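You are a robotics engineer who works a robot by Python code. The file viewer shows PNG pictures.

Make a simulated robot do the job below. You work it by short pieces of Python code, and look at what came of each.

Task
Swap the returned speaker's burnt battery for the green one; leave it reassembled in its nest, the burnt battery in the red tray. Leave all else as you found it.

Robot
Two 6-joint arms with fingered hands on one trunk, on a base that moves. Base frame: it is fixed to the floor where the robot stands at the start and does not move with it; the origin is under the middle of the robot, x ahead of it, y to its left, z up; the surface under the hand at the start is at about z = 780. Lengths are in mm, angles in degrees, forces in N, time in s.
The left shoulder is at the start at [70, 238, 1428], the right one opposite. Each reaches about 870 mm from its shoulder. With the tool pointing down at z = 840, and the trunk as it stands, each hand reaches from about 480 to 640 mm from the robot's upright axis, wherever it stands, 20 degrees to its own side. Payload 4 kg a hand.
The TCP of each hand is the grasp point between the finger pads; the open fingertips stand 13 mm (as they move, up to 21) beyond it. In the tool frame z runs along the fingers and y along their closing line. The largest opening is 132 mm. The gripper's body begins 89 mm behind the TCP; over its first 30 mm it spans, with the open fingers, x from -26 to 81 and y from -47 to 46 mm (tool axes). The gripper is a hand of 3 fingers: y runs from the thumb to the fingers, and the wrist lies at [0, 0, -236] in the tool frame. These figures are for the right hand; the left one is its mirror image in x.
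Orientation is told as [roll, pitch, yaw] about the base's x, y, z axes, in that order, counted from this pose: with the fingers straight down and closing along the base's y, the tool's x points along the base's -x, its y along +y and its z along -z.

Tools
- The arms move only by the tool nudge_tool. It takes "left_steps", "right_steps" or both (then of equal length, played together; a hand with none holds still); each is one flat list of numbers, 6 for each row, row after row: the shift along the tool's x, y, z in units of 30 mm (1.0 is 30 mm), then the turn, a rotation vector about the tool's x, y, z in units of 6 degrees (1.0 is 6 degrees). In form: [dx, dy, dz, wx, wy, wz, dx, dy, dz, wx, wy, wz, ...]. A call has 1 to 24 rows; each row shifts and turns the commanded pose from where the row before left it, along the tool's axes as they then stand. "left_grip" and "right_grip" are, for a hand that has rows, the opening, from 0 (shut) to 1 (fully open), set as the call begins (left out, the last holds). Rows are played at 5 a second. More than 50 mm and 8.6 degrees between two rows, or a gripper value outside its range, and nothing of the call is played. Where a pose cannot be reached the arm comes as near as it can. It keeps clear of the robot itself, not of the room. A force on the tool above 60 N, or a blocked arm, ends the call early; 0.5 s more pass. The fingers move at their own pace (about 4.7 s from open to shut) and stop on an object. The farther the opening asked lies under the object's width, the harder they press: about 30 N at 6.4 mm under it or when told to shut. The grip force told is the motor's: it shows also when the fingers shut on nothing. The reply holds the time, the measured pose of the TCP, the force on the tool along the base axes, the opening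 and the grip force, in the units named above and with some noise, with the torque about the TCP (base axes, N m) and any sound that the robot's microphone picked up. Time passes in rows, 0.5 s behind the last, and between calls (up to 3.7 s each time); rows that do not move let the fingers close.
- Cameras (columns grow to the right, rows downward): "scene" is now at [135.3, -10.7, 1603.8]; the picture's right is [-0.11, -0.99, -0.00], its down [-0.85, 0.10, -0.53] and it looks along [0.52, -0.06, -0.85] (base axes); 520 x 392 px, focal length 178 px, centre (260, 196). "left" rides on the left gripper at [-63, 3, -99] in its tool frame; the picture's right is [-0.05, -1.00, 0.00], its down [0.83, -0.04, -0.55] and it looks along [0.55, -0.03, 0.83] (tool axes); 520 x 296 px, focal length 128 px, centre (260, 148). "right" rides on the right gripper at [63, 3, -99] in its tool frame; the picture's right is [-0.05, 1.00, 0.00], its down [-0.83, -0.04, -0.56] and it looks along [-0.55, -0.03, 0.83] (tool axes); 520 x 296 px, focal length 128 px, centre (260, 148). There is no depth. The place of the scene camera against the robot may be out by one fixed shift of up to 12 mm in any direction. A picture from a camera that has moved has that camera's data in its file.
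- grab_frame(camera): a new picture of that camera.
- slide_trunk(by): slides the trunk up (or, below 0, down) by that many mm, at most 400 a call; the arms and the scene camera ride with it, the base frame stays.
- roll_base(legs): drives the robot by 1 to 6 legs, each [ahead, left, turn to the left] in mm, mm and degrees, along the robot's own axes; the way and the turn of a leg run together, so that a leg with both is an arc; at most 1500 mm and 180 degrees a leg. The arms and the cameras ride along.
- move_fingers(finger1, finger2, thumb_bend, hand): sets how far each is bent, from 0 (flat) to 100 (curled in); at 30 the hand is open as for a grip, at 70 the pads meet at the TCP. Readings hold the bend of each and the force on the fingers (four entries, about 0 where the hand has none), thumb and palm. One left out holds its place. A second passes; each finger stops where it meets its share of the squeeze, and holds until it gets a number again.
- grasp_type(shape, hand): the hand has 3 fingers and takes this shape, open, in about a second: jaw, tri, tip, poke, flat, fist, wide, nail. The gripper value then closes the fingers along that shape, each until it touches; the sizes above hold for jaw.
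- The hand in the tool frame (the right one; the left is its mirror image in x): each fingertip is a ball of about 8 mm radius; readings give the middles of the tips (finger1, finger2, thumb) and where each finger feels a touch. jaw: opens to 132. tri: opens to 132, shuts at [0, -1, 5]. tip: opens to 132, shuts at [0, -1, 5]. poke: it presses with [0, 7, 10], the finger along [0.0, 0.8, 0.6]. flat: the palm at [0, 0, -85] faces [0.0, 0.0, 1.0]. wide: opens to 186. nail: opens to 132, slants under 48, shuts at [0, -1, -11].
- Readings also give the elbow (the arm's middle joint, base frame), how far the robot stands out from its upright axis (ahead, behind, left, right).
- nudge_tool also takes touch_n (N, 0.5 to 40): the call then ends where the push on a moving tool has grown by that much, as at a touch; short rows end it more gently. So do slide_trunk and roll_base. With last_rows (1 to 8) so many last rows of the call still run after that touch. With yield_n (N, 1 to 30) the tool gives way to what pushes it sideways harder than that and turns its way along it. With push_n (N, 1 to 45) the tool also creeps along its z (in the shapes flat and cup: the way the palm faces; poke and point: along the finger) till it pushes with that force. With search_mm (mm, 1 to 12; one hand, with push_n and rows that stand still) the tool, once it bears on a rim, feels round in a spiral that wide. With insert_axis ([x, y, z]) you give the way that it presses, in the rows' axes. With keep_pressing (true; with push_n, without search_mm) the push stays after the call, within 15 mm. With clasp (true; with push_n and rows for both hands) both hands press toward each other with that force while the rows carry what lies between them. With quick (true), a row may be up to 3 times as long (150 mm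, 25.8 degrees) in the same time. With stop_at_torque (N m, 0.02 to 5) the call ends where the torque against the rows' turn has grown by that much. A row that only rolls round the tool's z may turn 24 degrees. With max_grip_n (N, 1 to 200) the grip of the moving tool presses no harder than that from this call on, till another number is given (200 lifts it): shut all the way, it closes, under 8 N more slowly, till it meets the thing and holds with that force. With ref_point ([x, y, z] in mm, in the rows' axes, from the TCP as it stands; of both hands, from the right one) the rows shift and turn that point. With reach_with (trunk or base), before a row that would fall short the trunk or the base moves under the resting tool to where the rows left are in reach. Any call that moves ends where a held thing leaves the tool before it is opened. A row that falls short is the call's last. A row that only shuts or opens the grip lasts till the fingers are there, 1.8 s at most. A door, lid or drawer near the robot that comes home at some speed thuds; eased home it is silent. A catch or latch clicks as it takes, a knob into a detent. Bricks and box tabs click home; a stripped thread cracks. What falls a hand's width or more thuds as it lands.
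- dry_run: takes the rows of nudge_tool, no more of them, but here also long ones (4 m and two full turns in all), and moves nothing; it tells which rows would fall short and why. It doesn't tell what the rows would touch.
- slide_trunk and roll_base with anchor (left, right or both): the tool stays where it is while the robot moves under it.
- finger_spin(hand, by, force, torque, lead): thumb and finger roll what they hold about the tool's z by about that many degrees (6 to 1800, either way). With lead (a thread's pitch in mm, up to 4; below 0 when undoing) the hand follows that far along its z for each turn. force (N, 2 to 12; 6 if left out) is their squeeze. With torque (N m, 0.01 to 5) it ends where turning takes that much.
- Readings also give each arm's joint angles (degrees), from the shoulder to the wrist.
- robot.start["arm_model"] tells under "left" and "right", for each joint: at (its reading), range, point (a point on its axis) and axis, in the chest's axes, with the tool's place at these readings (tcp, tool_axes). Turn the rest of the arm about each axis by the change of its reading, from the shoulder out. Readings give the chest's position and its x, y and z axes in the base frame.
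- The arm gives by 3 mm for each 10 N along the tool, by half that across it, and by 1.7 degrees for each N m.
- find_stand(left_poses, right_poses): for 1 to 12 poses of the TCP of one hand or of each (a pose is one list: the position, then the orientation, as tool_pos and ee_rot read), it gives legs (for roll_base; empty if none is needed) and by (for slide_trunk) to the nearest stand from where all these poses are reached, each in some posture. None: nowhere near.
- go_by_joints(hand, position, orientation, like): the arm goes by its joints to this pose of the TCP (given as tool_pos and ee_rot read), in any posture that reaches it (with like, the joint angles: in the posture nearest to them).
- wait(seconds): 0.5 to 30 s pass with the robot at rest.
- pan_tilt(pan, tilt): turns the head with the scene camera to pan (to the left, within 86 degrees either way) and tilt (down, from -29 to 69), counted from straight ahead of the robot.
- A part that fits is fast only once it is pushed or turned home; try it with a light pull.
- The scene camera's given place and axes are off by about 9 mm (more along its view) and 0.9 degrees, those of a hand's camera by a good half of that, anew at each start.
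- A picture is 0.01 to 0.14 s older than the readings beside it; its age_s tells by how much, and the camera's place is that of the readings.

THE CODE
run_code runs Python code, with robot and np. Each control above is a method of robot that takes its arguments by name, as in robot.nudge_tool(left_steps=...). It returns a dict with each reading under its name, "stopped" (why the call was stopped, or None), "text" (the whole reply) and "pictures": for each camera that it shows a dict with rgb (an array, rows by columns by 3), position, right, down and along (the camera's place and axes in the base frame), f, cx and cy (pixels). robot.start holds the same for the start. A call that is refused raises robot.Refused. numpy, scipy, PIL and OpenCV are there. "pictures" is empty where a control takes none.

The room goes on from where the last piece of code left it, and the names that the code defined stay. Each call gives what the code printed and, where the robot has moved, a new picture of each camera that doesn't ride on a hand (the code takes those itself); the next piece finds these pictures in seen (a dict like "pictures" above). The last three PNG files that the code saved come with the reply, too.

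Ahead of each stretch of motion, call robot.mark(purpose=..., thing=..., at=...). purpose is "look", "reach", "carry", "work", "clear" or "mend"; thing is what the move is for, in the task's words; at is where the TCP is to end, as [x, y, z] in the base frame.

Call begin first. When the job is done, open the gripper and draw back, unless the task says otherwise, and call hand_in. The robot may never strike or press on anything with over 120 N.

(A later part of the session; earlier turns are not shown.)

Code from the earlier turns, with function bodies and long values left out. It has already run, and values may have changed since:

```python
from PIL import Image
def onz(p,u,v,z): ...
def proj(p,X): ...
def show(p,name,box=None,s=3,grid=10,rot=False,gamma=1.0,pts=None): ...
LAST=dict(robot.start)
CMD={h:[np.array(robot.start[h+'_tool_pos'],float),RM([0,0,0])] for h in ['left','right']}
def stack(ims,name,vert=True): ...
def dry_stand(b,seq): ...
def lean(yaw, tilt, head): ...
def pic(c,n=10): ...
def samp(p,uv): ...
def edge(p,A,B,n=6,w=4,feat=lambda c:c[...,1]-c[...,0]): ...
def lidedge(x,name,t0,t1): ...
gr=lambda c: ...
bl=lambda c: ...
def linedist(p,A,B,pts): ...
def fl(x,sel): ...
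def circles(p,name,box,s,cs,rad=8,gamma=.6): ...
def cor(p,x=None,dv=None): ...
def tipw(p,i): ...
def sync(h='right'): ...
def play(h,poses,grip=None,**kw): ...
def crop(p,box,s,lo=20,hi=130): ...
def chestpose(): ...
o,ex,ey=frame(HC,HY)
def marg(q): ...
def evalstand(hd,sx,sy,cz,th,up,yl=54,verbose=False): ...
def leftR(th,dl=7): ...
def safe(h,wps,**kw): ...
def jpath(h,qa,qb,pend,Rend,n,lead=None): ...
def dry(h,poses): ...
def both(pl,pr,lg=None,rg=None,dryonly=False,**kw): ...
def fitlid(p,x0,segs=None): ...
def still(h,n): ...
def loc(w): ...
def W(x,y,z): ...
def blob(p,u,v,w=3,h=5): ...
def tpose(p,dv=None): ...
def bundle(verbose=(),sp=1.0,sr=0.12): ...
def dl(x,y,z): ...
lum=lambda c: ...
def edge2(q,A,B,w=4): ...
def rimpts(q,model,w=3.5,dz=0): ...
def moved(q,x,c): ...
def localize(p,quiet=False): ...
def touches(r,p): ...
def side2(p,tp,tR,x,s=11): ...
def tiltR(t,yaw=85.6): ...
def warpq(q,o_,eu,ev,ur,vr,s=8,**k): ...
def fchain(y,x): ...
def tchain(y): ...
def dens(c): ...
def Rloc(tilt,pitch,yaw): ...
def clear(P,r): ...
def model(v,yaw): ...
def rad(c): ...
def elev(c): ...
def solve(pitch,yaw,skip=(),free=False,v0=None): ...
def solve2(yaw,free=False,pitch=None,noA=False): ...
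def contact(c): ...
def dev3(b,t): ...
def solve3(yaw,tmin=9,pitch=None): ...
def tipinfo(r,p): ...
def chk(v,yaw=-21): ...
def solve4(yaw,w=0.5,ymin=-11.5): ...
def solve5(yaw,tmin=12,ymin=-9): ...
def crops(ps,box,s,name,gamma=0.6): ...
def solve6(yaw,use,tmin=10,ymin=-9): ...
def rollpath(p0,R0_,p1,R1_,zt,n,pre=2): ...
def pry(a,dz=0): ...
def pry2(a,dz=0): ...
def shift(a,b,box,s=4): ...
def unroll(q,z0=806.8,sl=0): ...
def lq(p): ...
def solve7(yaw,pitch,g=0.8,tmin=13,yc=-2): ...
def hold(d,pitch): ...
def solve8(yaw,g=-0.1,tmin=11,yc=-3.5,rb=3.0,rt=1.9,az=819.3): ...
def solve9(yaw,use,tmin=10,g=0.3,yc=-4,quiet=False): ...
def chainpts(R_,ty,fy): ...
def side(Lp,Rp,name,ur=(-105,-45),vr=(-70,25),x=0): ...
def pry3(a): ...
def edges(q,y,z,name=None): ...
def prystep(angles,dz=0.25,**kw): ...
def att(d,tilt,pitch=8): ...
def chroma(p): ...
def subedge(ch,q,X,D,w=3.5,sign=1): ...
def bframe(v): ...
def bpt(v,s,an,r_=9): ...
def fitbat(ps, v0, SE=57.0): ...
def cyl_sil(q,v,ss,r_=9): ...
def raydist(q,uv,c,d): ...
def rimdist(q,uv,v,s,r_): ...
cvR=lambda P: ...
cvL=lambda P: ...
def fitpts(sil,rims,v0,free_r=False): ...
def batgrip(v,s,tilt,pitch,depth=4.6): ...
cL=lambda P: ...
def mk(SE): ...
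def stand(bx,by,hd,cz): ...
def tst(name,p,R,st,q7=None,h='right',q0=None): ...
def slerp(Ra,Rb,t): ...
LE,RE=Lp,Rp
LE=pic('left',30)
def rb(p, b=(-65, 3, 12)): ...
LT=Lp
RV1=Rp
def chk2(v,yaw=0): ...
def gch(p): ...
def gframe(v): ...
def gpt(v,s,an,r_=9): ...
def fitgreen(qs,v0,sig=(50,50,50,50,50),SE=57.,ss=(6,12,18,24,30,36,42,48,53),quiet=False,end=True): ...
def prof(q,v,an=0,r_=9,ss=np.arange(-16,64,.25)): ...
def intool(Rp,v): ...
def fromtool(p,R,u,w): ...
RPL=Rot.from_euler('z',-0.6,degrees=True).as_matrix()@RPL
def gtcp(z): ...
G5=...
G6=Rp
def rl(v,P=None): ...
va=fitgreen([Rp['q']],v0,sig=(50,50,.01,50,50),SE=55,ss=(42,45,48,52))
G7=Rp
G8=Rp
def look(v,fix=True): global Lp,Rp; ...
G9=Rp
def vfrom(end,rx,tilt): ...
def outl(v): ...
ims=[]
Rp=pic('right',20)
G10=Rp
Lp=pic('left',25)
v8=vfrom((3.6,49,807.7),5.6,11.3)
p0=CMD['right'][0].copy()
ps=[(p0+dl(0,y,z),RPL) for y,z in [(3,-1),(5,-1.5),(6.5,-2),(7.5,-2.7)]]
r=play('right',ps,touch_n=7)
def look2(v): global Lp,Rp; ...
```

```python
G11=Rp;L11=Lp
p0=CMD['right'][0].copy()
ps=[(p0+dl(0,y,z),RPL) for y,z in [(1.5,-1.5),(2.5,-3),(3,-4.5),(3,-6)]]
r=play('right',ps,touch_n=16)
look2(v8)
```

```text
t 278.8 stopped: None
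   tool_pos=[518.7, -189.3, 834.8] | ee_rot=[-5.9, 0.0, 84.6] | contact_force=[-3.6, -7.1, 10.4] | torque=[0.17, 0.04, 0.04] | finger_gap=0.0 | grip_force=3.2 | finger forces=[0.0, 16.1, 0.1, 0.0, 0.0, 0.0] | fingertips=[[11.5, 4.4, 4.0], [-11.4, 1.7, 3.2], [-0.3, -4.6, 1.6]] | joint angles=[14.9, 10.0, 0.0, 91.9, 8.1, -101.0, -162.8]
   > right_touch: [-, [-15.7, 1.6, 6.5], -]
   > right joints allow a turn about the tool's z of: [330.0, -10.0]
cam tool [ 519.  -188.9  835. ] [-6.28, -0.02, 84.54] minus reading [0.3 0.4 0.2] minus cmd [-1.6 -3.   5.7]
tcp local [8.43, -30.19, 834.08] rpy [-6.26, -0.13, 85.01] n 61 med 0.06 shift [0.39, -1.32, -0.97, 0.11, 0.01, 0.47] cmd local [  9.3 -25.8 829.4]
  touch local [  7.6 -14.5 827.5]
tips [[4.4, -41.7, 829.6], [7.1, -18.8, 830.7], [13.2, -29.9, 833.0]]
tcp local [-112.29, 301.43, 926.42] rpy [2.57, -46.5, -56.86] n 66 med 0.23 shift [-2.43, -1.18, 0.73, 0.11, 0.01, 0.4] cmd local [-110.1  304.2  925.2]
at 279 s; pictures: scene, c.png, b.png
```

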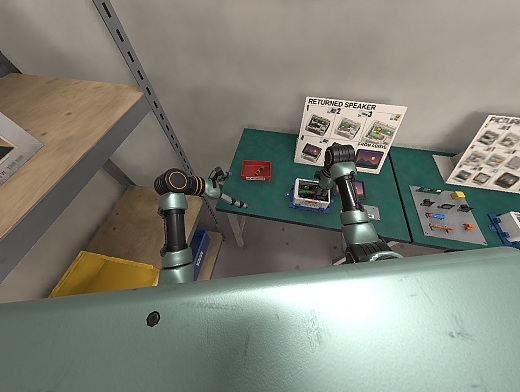

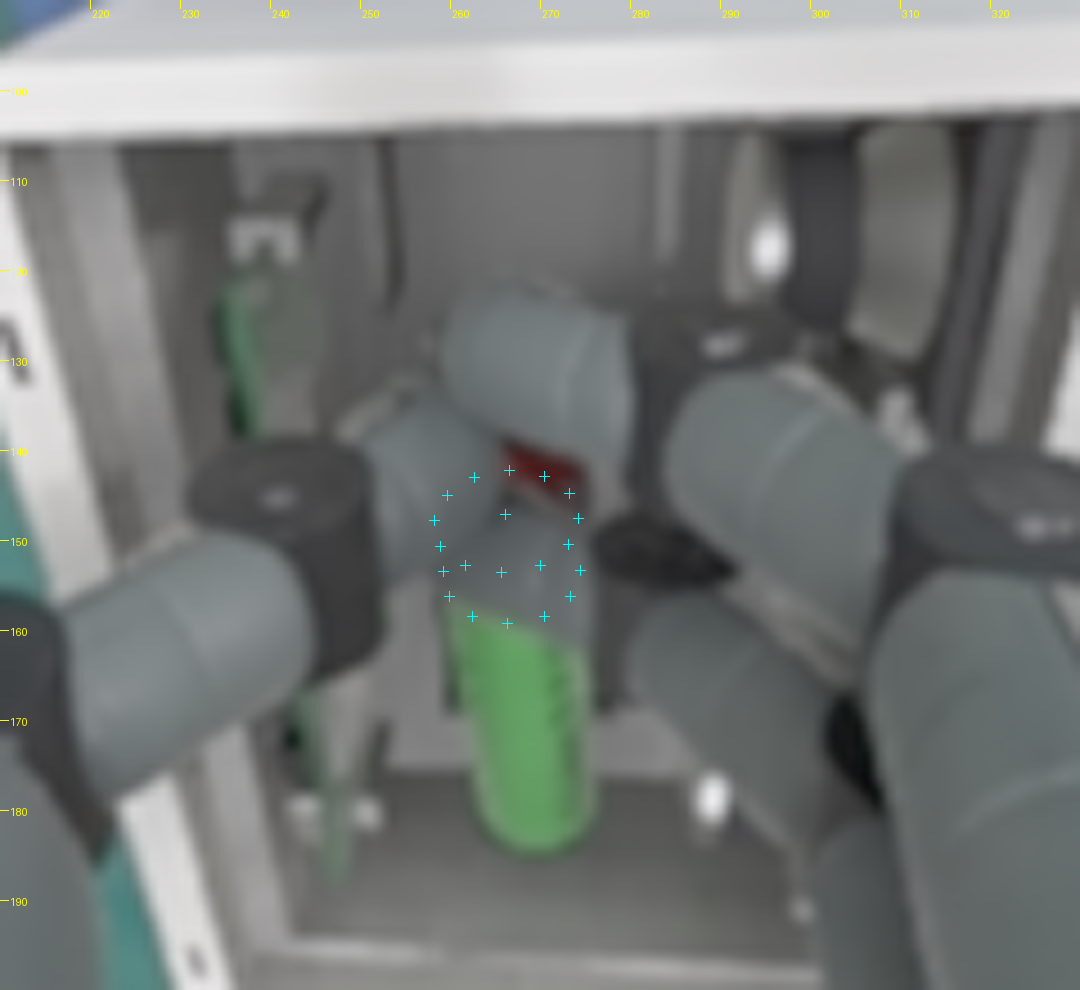

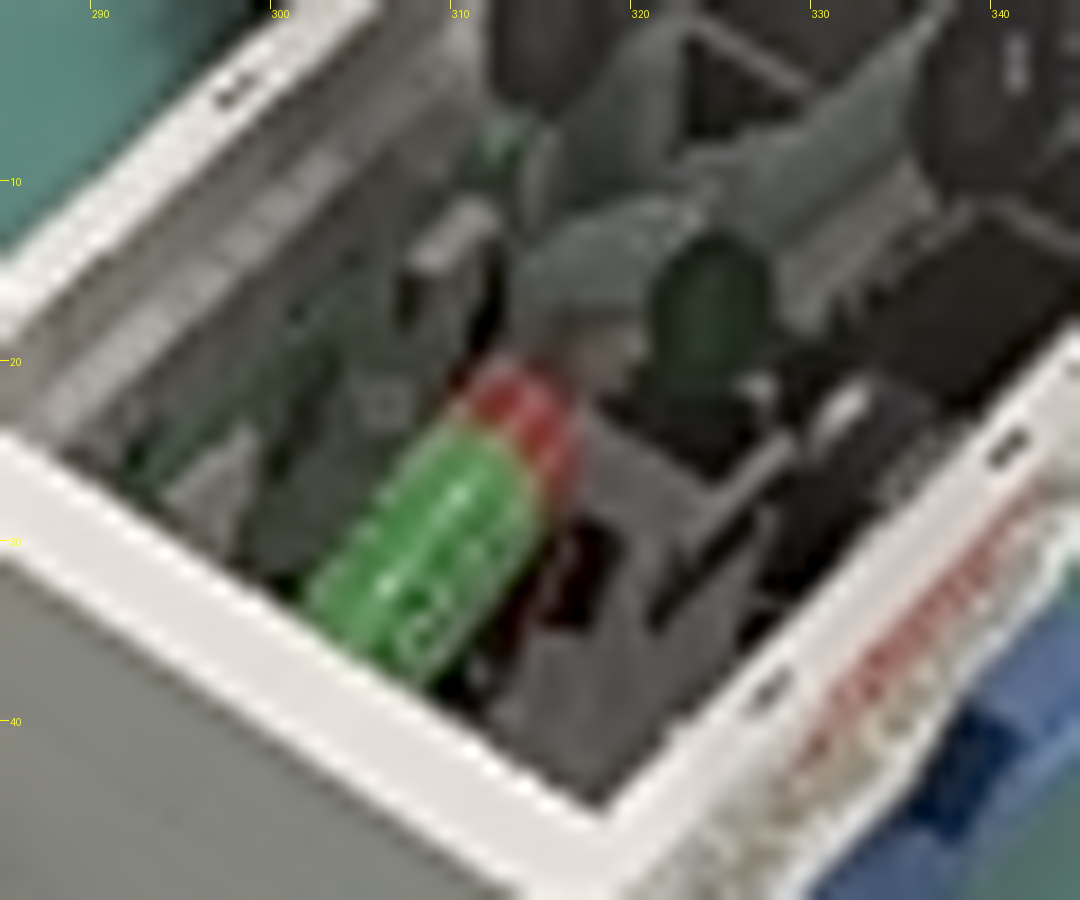

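```python
G12=Rp;L12=Lp
for nm,P in (('G7',G7),('G8',G8),('G10',G10),('G11',G11),('G12',G12)):
    q=P['q'];red,grn=gch(q);c,d,a,b=gframe(v8)
    es=[subedge(grn,q,gpt(v8,55,an),d,7,-1)[0] for an in(-10,0,10)];uv=np.mean(es,0)
    print(nm,'cam',np.round(loc(q['position'])),'neg top rim',[np.round(loc(onz(q,*uv,z)),1).tolist() for z in(816.5,818.5)])
ims=[]
for P in (RV1,RE,LE,LT):
    if 'q' not in P: localize(P)
    print(np.round(loc(P['q']['position'])))
    ims.append(warpq(P['q'],W(0,0,812),-ey,-ex,(-65,35),(-25,15),5.5))
ims2=[warpq(P['q'],W(0,0,812),-ey,-ex,(-65,35),(-25,15),5.5) for P in (G5,G6,G8,G9)]
A=np.hstack([np.vstack([np.asarray(i) for i in ims]),np.vstack([np.asarray(i) for i in ims2])])
Image.fromarray((255*(A/255.)**.65).astype(np.uint8)).save('a.png')
```

```text
G7 cam [-10. -53. 931.] neg top rim [[3.6, 50.1, 816.5], [3.3, 48.3, 818.5]]
G8 cam [-11. -53. 945.] neg top rim [[3.5, 50.7, 816.5], [3.3, 49.0, 818.5]]
G10 cam [  -3. -100.  943.] neg top rim [[3.5, 50.3, 816.5], [3.4, 47.9, 818.5]]
G11 cam [ -4. -94. 941.] neg top rim [[3.6, 50.0, 816.5], [3.4, 47.7, 818.5]]
G12 cam [ -4. -94. 939.] neg top rim [[3.5, 51.4, 816.5], [3.4, 49.0, 818.5]]
[ -24.  156. 1068.]
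[-61.  36. 995.]
[ -3. 124. 923.]
tcp local [-115.96, 199.06, 854.92] rpy [2.39, -46.59, -68.63] n 34 med 0.07 shift [-0.55, -0.62, 2.25, -0.02, 0.07, 0.28] cmd local [-110.1  304.2  925.2]
[-126.  227.  974.]
at 279 s; pictures: a.png
```

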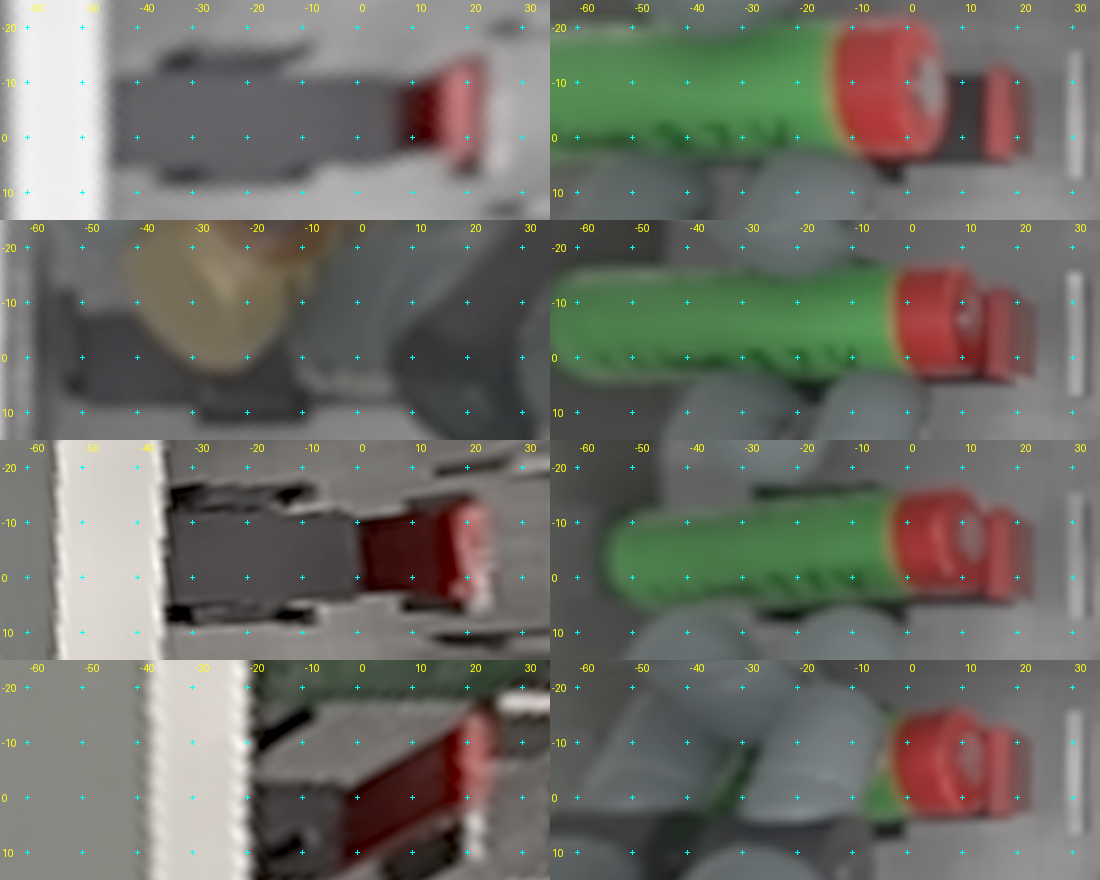

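```python
robot.mark(purpose='mend',thing='green battery',at=W(8,-23,835).tolist())
ps=[(W(*p),RPL) for p in [(9,-28.5,834.5),(9,-28,840),(9,-23,842),(9,-19.7,841),(8.7,-19.7,838.5),(8.3,-20.3,836.5),(8,-21.2,835.3),(8,-22.2,835),(8,-23.2,835)]]
r=play('right',ps)
look2(v8);G13,L13=Rp,Lp
def negend(P,v):
    q=P['q'];red,grn=gch(q);c,d,a,b=gframe(v)
    es=[subedge(grn,q,gpt(v,58,an),d,12,-1)[0] for an in(-10,0,10)];uv=np.mean(es,0);A_,B_=loc(onz(q,*uv,810)),loc(onz(q,*uv,830));X=A_+(B_-A_)*(50.4-A_[1])/(B_[1]-A_[1]);print('neg top rim at y=50.4:',np.round(X,1).tolist())
negend(G11,v8);negend(Rp,v8)
```

```text
t 281.2 stopped: None
   tool_pos=[517.9, -189.1, 835.8] | ee_rot=[-5.9, 0.7, 84.5] | contact_force=[-1.6, -12.5, 4.1] | torque=[-0.13, 0.05, 0.01] | finger_gap=0.0 | grip_force=3.1 | finger forces=[0.0, 15.4, 0.0, 0.0, 0.0, 0.0] | fingertips=[[11.5, 4.4, 4.0], [-12.0, 2.8, 3.6], [0.2, -7.0, 2.9]] | joint angles=[14.9, 9.4, 0.0, 92.4, 6.9, -101.7, -162.8]
   > right_touch: [-, [-14.9, 2.2, 10.9], -]
   > right joints allow a turn about the tool's z of: [330.0, -10.0]
cam tool [ 518.6 -187.   834.9] [-6.11, 0.62, 84.39] minus reading [ 0.7  2.1 -0.9] minus cmd [-1.  -3.8 -0.1]
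tcp local [7.59, -29.5, 835.51] rpy [-6.02, 0.52, 84.87] n 62 med 0.12 shift [0.05, -2.43, 0.61, 0.12, 0.08, 0.48] cmd local [  8.  -23.2 835. ]
  touch local [  6.7 -14.7 824.3]
tips [[3.5, -41.0, 831.2], [5.3, -17.5, 831.5], [14.9, -29.8, 833.4]]
tcp local [-110.48, 299.94, 924.92] rpy [2.35, -46.5, -56.76] n 66 med 0.18 shift [-1.58, -2.4, -1.16, 0.04, 0.1, 0.32] cmd local [-110.1  304.2  925.2]
neg top rim at y=50.4: [3.6, 50.4, 816.2]
neg top rim at y=50.4: [3.5, 50.4, 816.5]
at 281 s; pictures: scene, c.png, b.png
```

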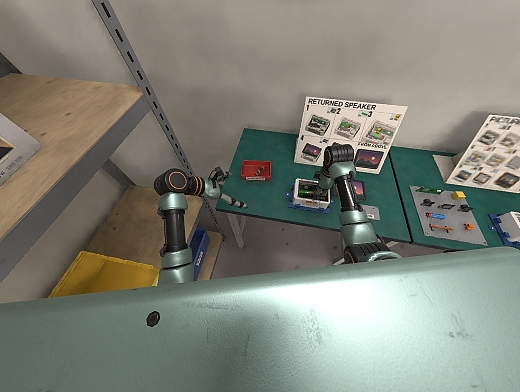

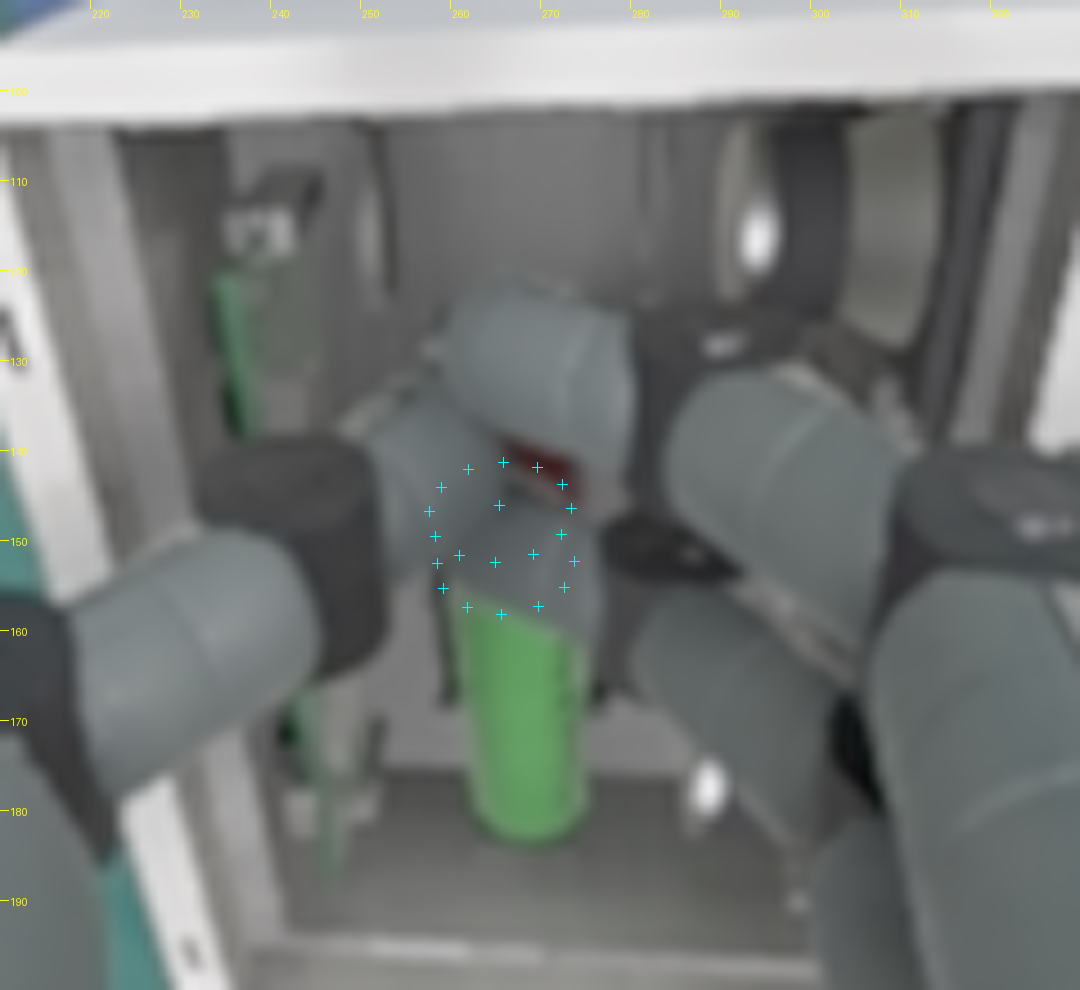

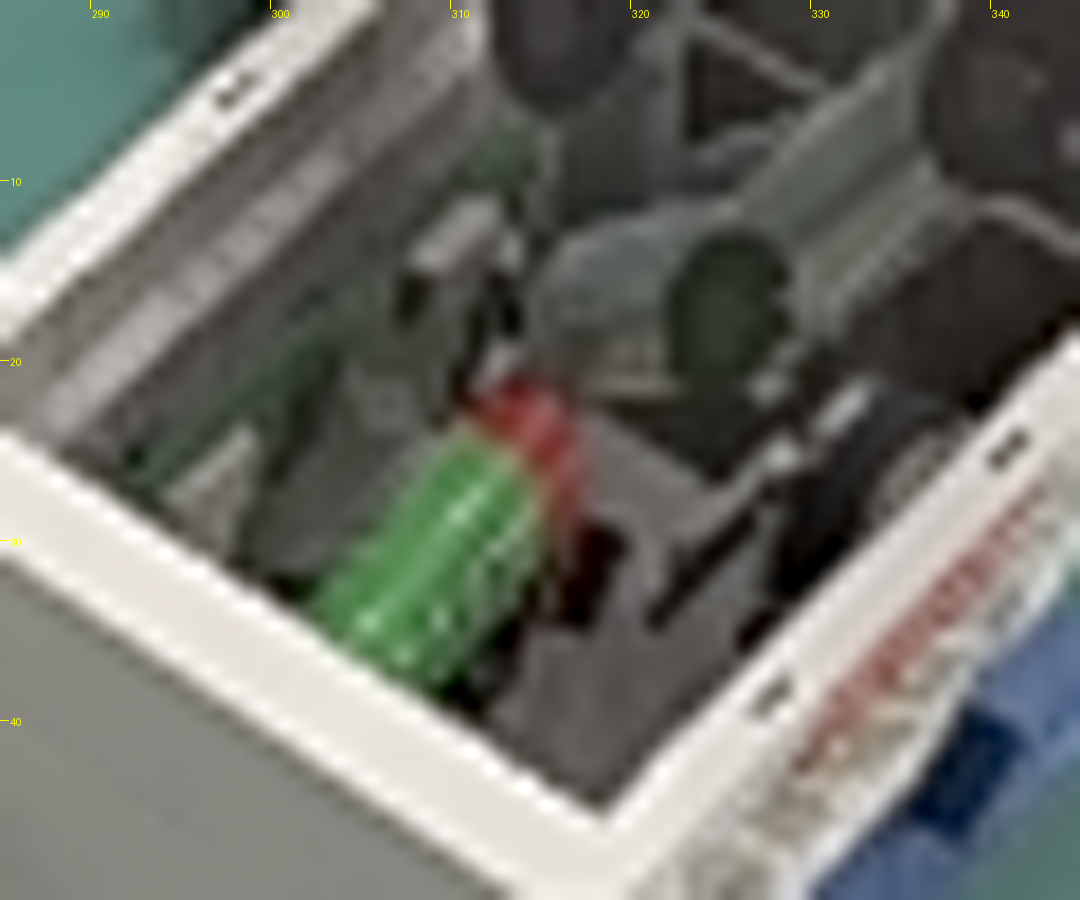

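```python
ps=[(W(*p),RPL) for p in [(8.5,-29,835.5),(8.8,-33,837),(9,-33,842),(9,-29,845.5),(9,-22,846),(9,-19.7,844.5),(9,-19.7,842.5)]]
r=play('right',ps)
look2(v8);G14,L14=Rp,Lp;negend(Rp,v8)
```

```text
t 283.1 stopped: None
   tool_pos=[519.9, -179.9, 842.0] | ee_rot=[-6.0, 0.2, 84.5] | contact_force=[-0.1, 0.0, -0.1] | torque=[0.01, 0.05, 0.0] | finger_gap=0.0 | grip_force=3.2 | finger forces=[0.0, 0.0, 0.0, 0.1, 0.1, 0.0] | fingertips=[[11.3, 5.8, 4.7], [-12.3, 4.0, 4.2], [0.5, -6.1, 3.2]] | joint angles=[15.4, 8.7, 0.0, 93.0, 6.9, -102.6, -162.6]
   > right joints allow a turn about the tool's z of: [330.0, -10.0]
cam tool [ 519.8 -178.9  843.1] [-6.15, 0.03, 84.6] minus reading [-0.1  1.   1.1] minus cmd [-1.   0.9  0.6]
tcp local [8.32, -20.59, 842.76] rpy [-6.12, -0.06, 84.99] n 69 med 0.08 shift [0.26, -1.68, -0.39, 0.1, 0.03, 0.4] cmd local [  9.  -19.7 842.5]
tips [[3.0, -31.9, 837.5], [4.9, -8.3, 838.2], [14.7, -21.1, 840.2]]
tcp local [-110.78, 300.82, 924.68] rpy [2.3, -46.58, -56.64] n 67 med 0.19 shift [-0.44, -2.79, -0.69, -0.03, 0.04, 0.38] cmd local [-110.1  304.2  925.2]
neg top rim at y=50.4: [3.6, 50.4, 816.3]
at 283 s; pictures: scene, c.png, b.png
```

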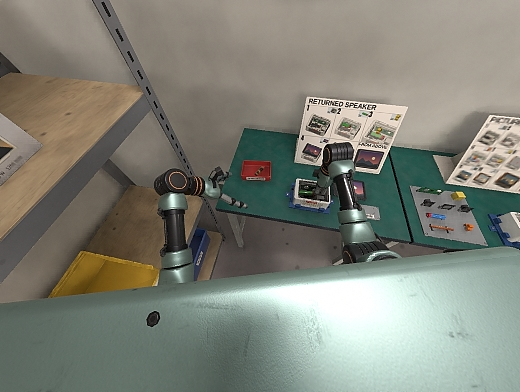

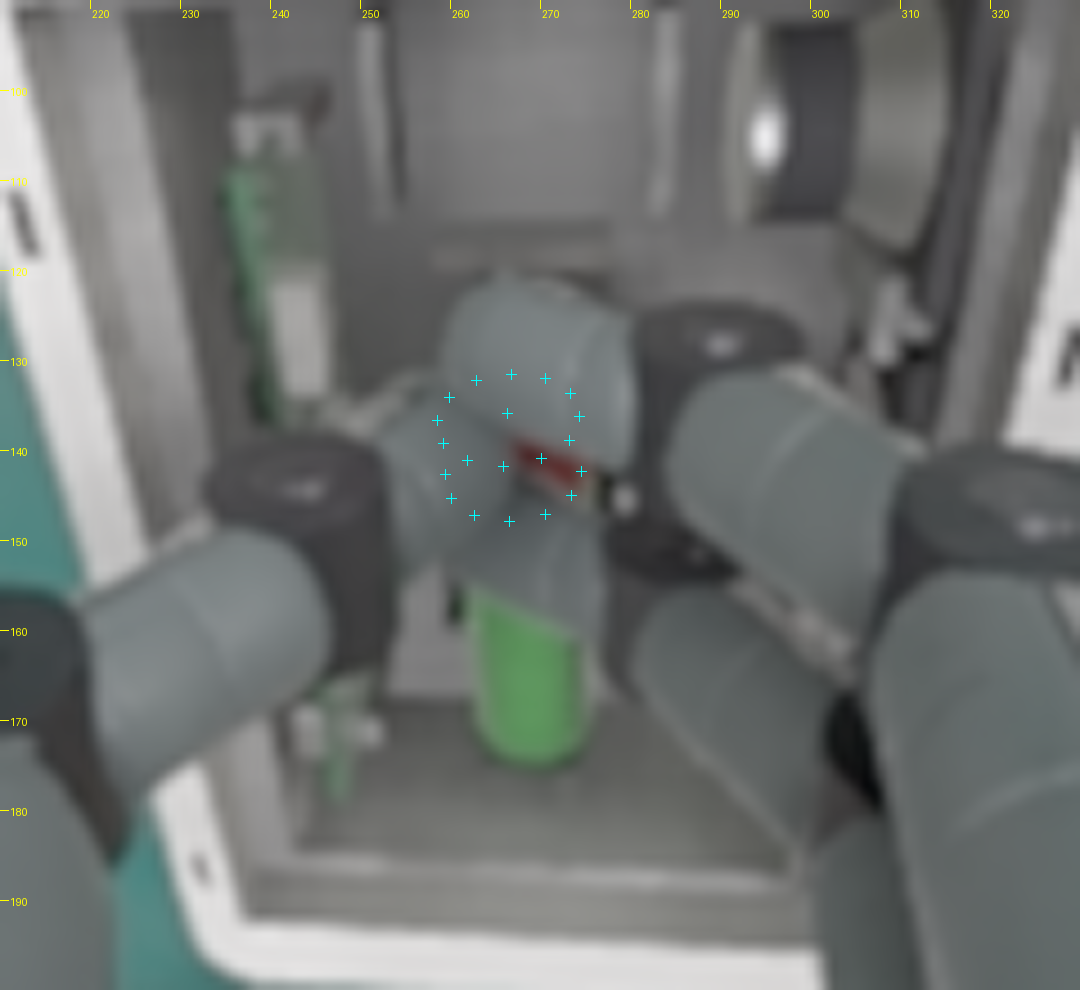

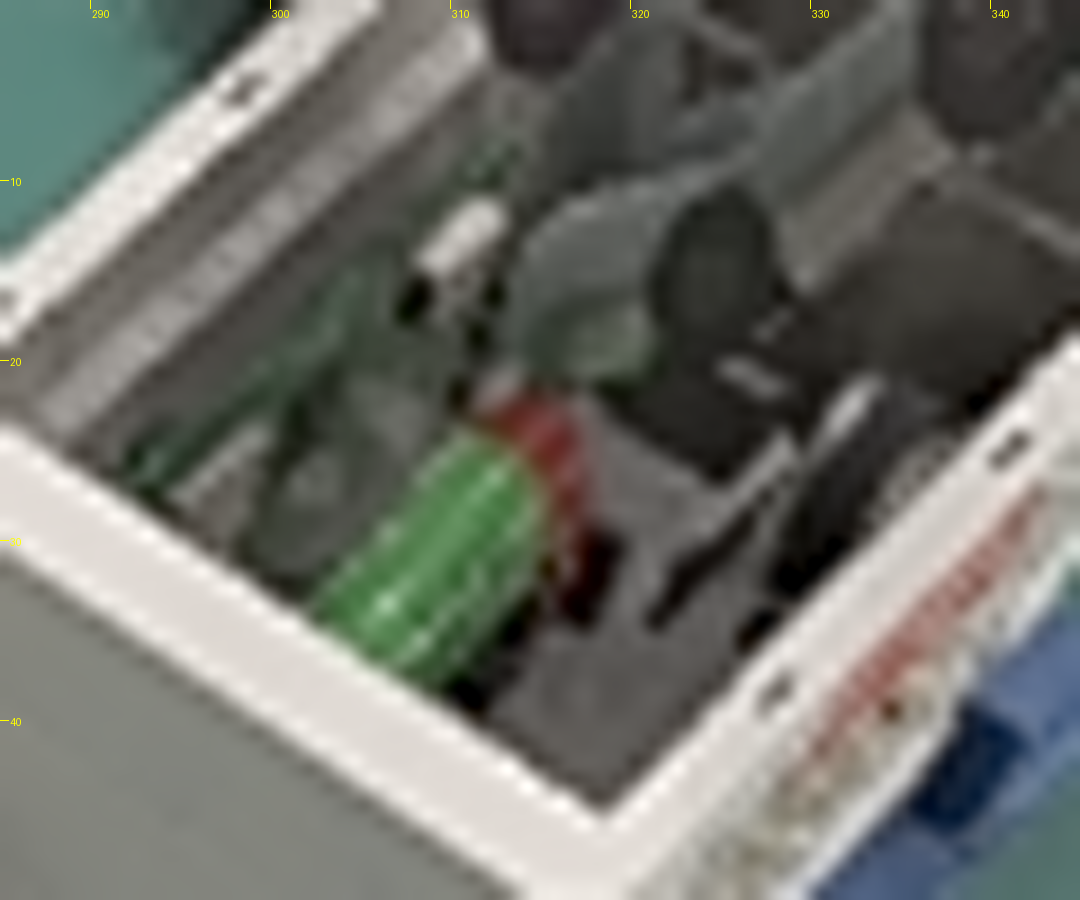

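```python
p0=CMD['right'][0].copy()
ps=[(p0+dl(*d),RPL) for d in [(0,0,-3),(0,0,-5.5),(-.2,-.6,-7.5),(-.4,-1.5,-8.5),(-.5,-2.5,-8.8),(-.5,-3.5,-8.8)]]
r=play('right',ps)
look2(v8);G15,L15=Rp,Lp;negend(Rp,v8)
```

```text
t 284.4 stopped: None
   tool_pos=[519.6, -183.1, 832.8] | ee_rot=[-6.0, 0.2, 84.5] | contact_force=[-0.6, 0.1, -0.3] | torque=[0.02, 0.01, -0.02] | finger_gap=0.0 | grip_force=3.1 | finger forces=[0.1, 0.0, 0.1, 0.0, 0.0, 0.0] | fingertips=[[11.8, 6.2, 4.8], [-12.3, 4.0, 4.2], [-0.5, -3.6, 2.8]] | joint angles=[14.9, 9.0, 0.0, 91.9, 7.1, -101.1, -162.8]
   > right joints allow a turn about the tool's z of: [330.0, -10.0]
cam tool [ 519.8 -180.7  832.9] [-6.16, 0.08, 84.6] minus reading [0.2 2.4 0.1] minus cmd [-0.3  2.5 -0.8]
tcp local [8.38, -22.41, 833.66] rpy [-6.09, -0.06, 84.97] n 64 med 0.07 shift [0.26, -1.73, 0.76, 0.15, 0.06, 0.37] cmd local [  8.5 -23.2 833.7]
tips [[2.7, -34.2, 828.2], [4.9, -10.1, 829.1], [12.3, -21.9, 831.3]]
tcp local [-110.02, 301.07, 924.23] rpy [2.25, -46.6, -56.7] n 67 med 0.18 shift [0.35, -2.72, -1.04, -0.07, 0.06, 0.28] cmd local [-110.1  304.2  925.2]
neg top rim at y=50.4: [3.6, 50.4, 816.4]
at 284 s; pictures: scene, c.png, b.png
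```

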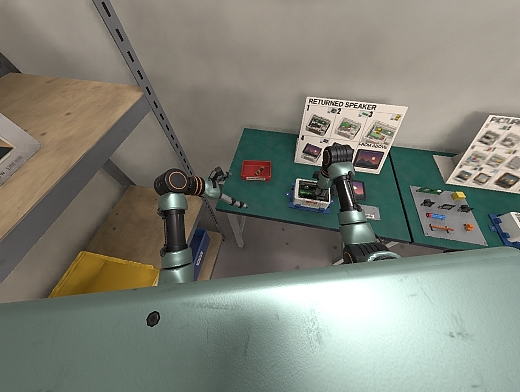

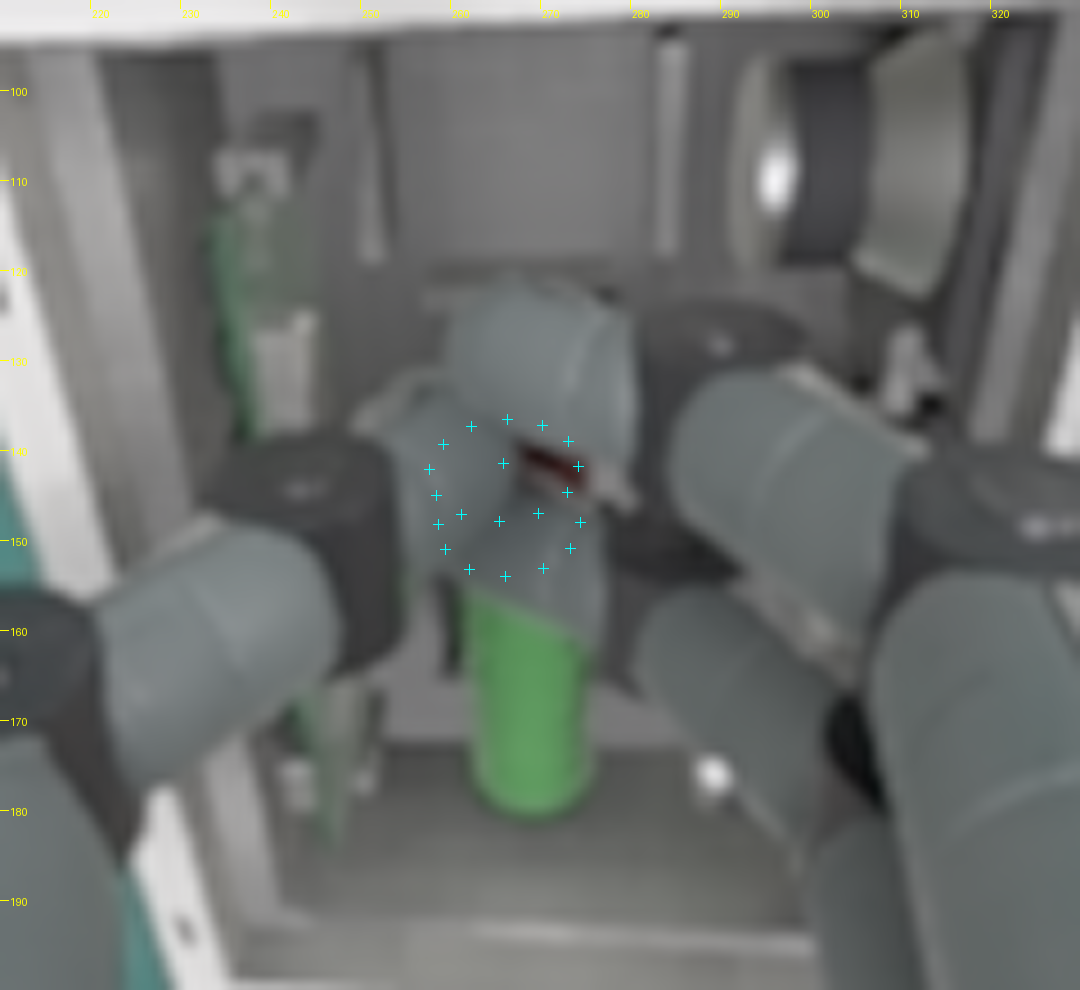

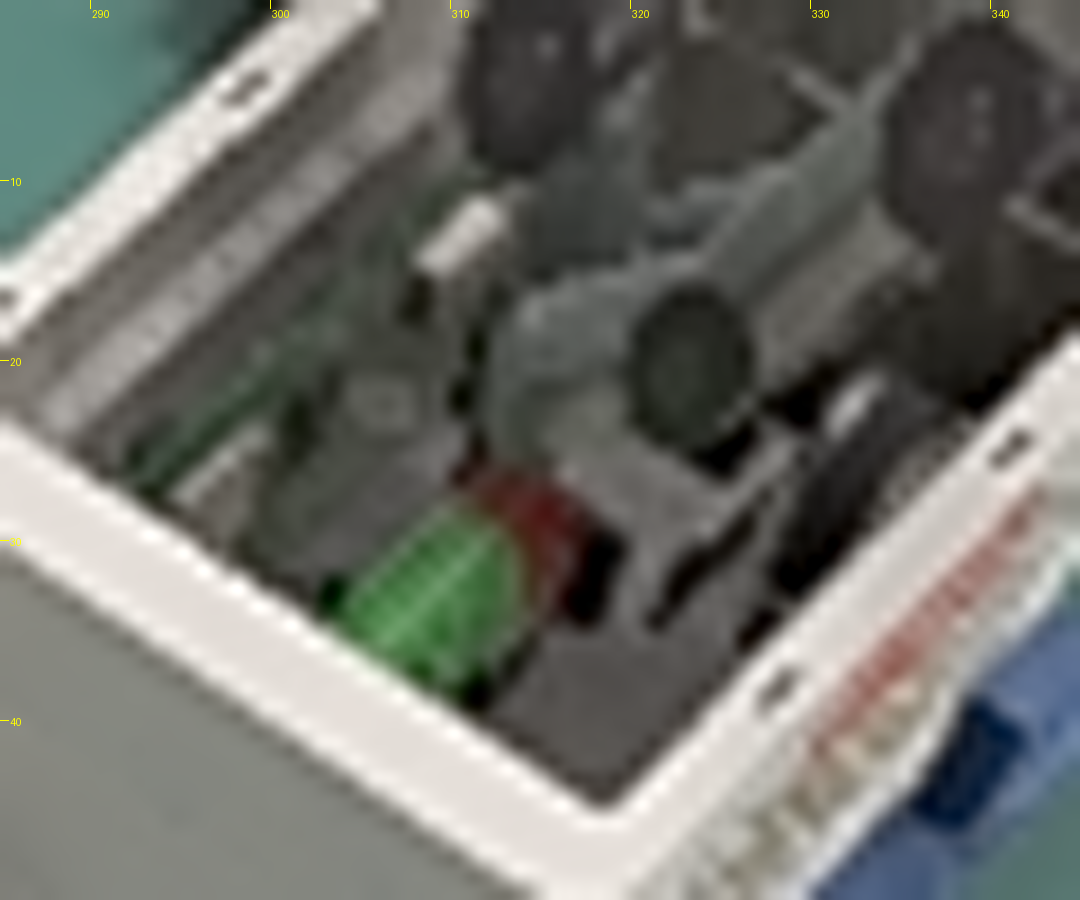

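```python
robot.mark(purpose='work',thing='green battery',at=W(8.5,16,829).tolist())
ps=[(W(*p),RPL) for p in [(8.5,-18,835.5),(8.5,-4,836),(8.5,10,835.5),(8.5,15.5,833.5)]]
r=play('right',ps)
ps=[(W(8.3,15.5,z),RPL) for z in (831,828.5,826.5,824.5,823,821.5,820)]
r=play('right',ps,touch_n=16)
v0=vfrom((4,49.8,807.5),4.4,0)
look2(v0);G16,L16=Rp,Lp
```

```text
t 285.7 stopped: None
   tool_pos=[521.8, -144.1, 833.7] | ee_rot=[-6.0, 0.2, 84.5] | contact_force=[-0.3, -0.5, -0.6] | torque=[-0.02, -0.02, 0.02] | finger_gap=0.0 | grip_force=2.9 | finger forces=[0.0, 0.1, 0.0, 0.0, 0.0, 0.0] | fingertips=[[11.8, 6.2, 4.8], [-12.3, 4.0, 4.2], [-0.5, -3.6, 2.8]] | joint angles=[16.9, 2.6, 0.0, 90.0, 0.7, -101.1, -163.1]
   > right joints allow a turn about the tool's z of: [330.0, -10.0]
t 287.9 stopped: stopped in row 7 (right hand): the force on the tool changed by as much as was asked; the commanded pose now lies on the row's line, as far along as the tool got
   tool_pos=[523.7, -143.0, 828.3] | ee_rot=[-6.3, 0.0, 84.5] | contact_force=[1.0, 0.4, 3.0] | torque=[0.01, 0.0, 0.01] | finger_gap=0.0 | grip_force=2.1 | finger forces=[0.0, 0.1, 0.0, 0.1, 0.0, 0.0] | fingertips=[[12.7, 4.0, 4.4], [-11.8, 3.1, 4.6], [0.2, -5.3, 2.9]] | joint angles=[16.6, 2.6, 0.0, 89.5, 0.7, -99.8, -163.0]
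   > right joints allow a turn about the tool's z of: [330.0, -10.0]
   > heard: snap
   > stopped in row 7 (right hand): the force on the tool changed by as much as was asked; the commanded pose now lies on the row's line, as far along as the tool got
sync [ 523.8 -141.5  827.5] [-6.55, -0.03, 84.49]
cam tool [ 523.8 -141.5  827.5] [-6.55, -0.03, 84.49] minus reading [ 0.1  1.5 -0.8] minus cmd [ 0. -0.  0.]
tcp local [9.48, 16.09, 828.07] rpy [-6.51, -0.09, 84.98] n 63 med 0.08 shift [0.49, -2.63, 0.55, 0.07, 0.04, 0.49] cmd local [  8.8  18.7 827.5]
tips [[5.9, 3.4, 823.2], [7.0, 27.9, 823.2], [15.1, 15.9, 825.8]]
tcp local [-109.54, 302.3, 924.85] rpy [2.22, -46.53, -56.74] n 66 med 0.22 shift [0.91, -1.92, -0.53, -0.03, 0.12, 0.21] cmd local [-110.1  304.2  925.2]
at 288 s; pictures: scene, c.png, b.png
```

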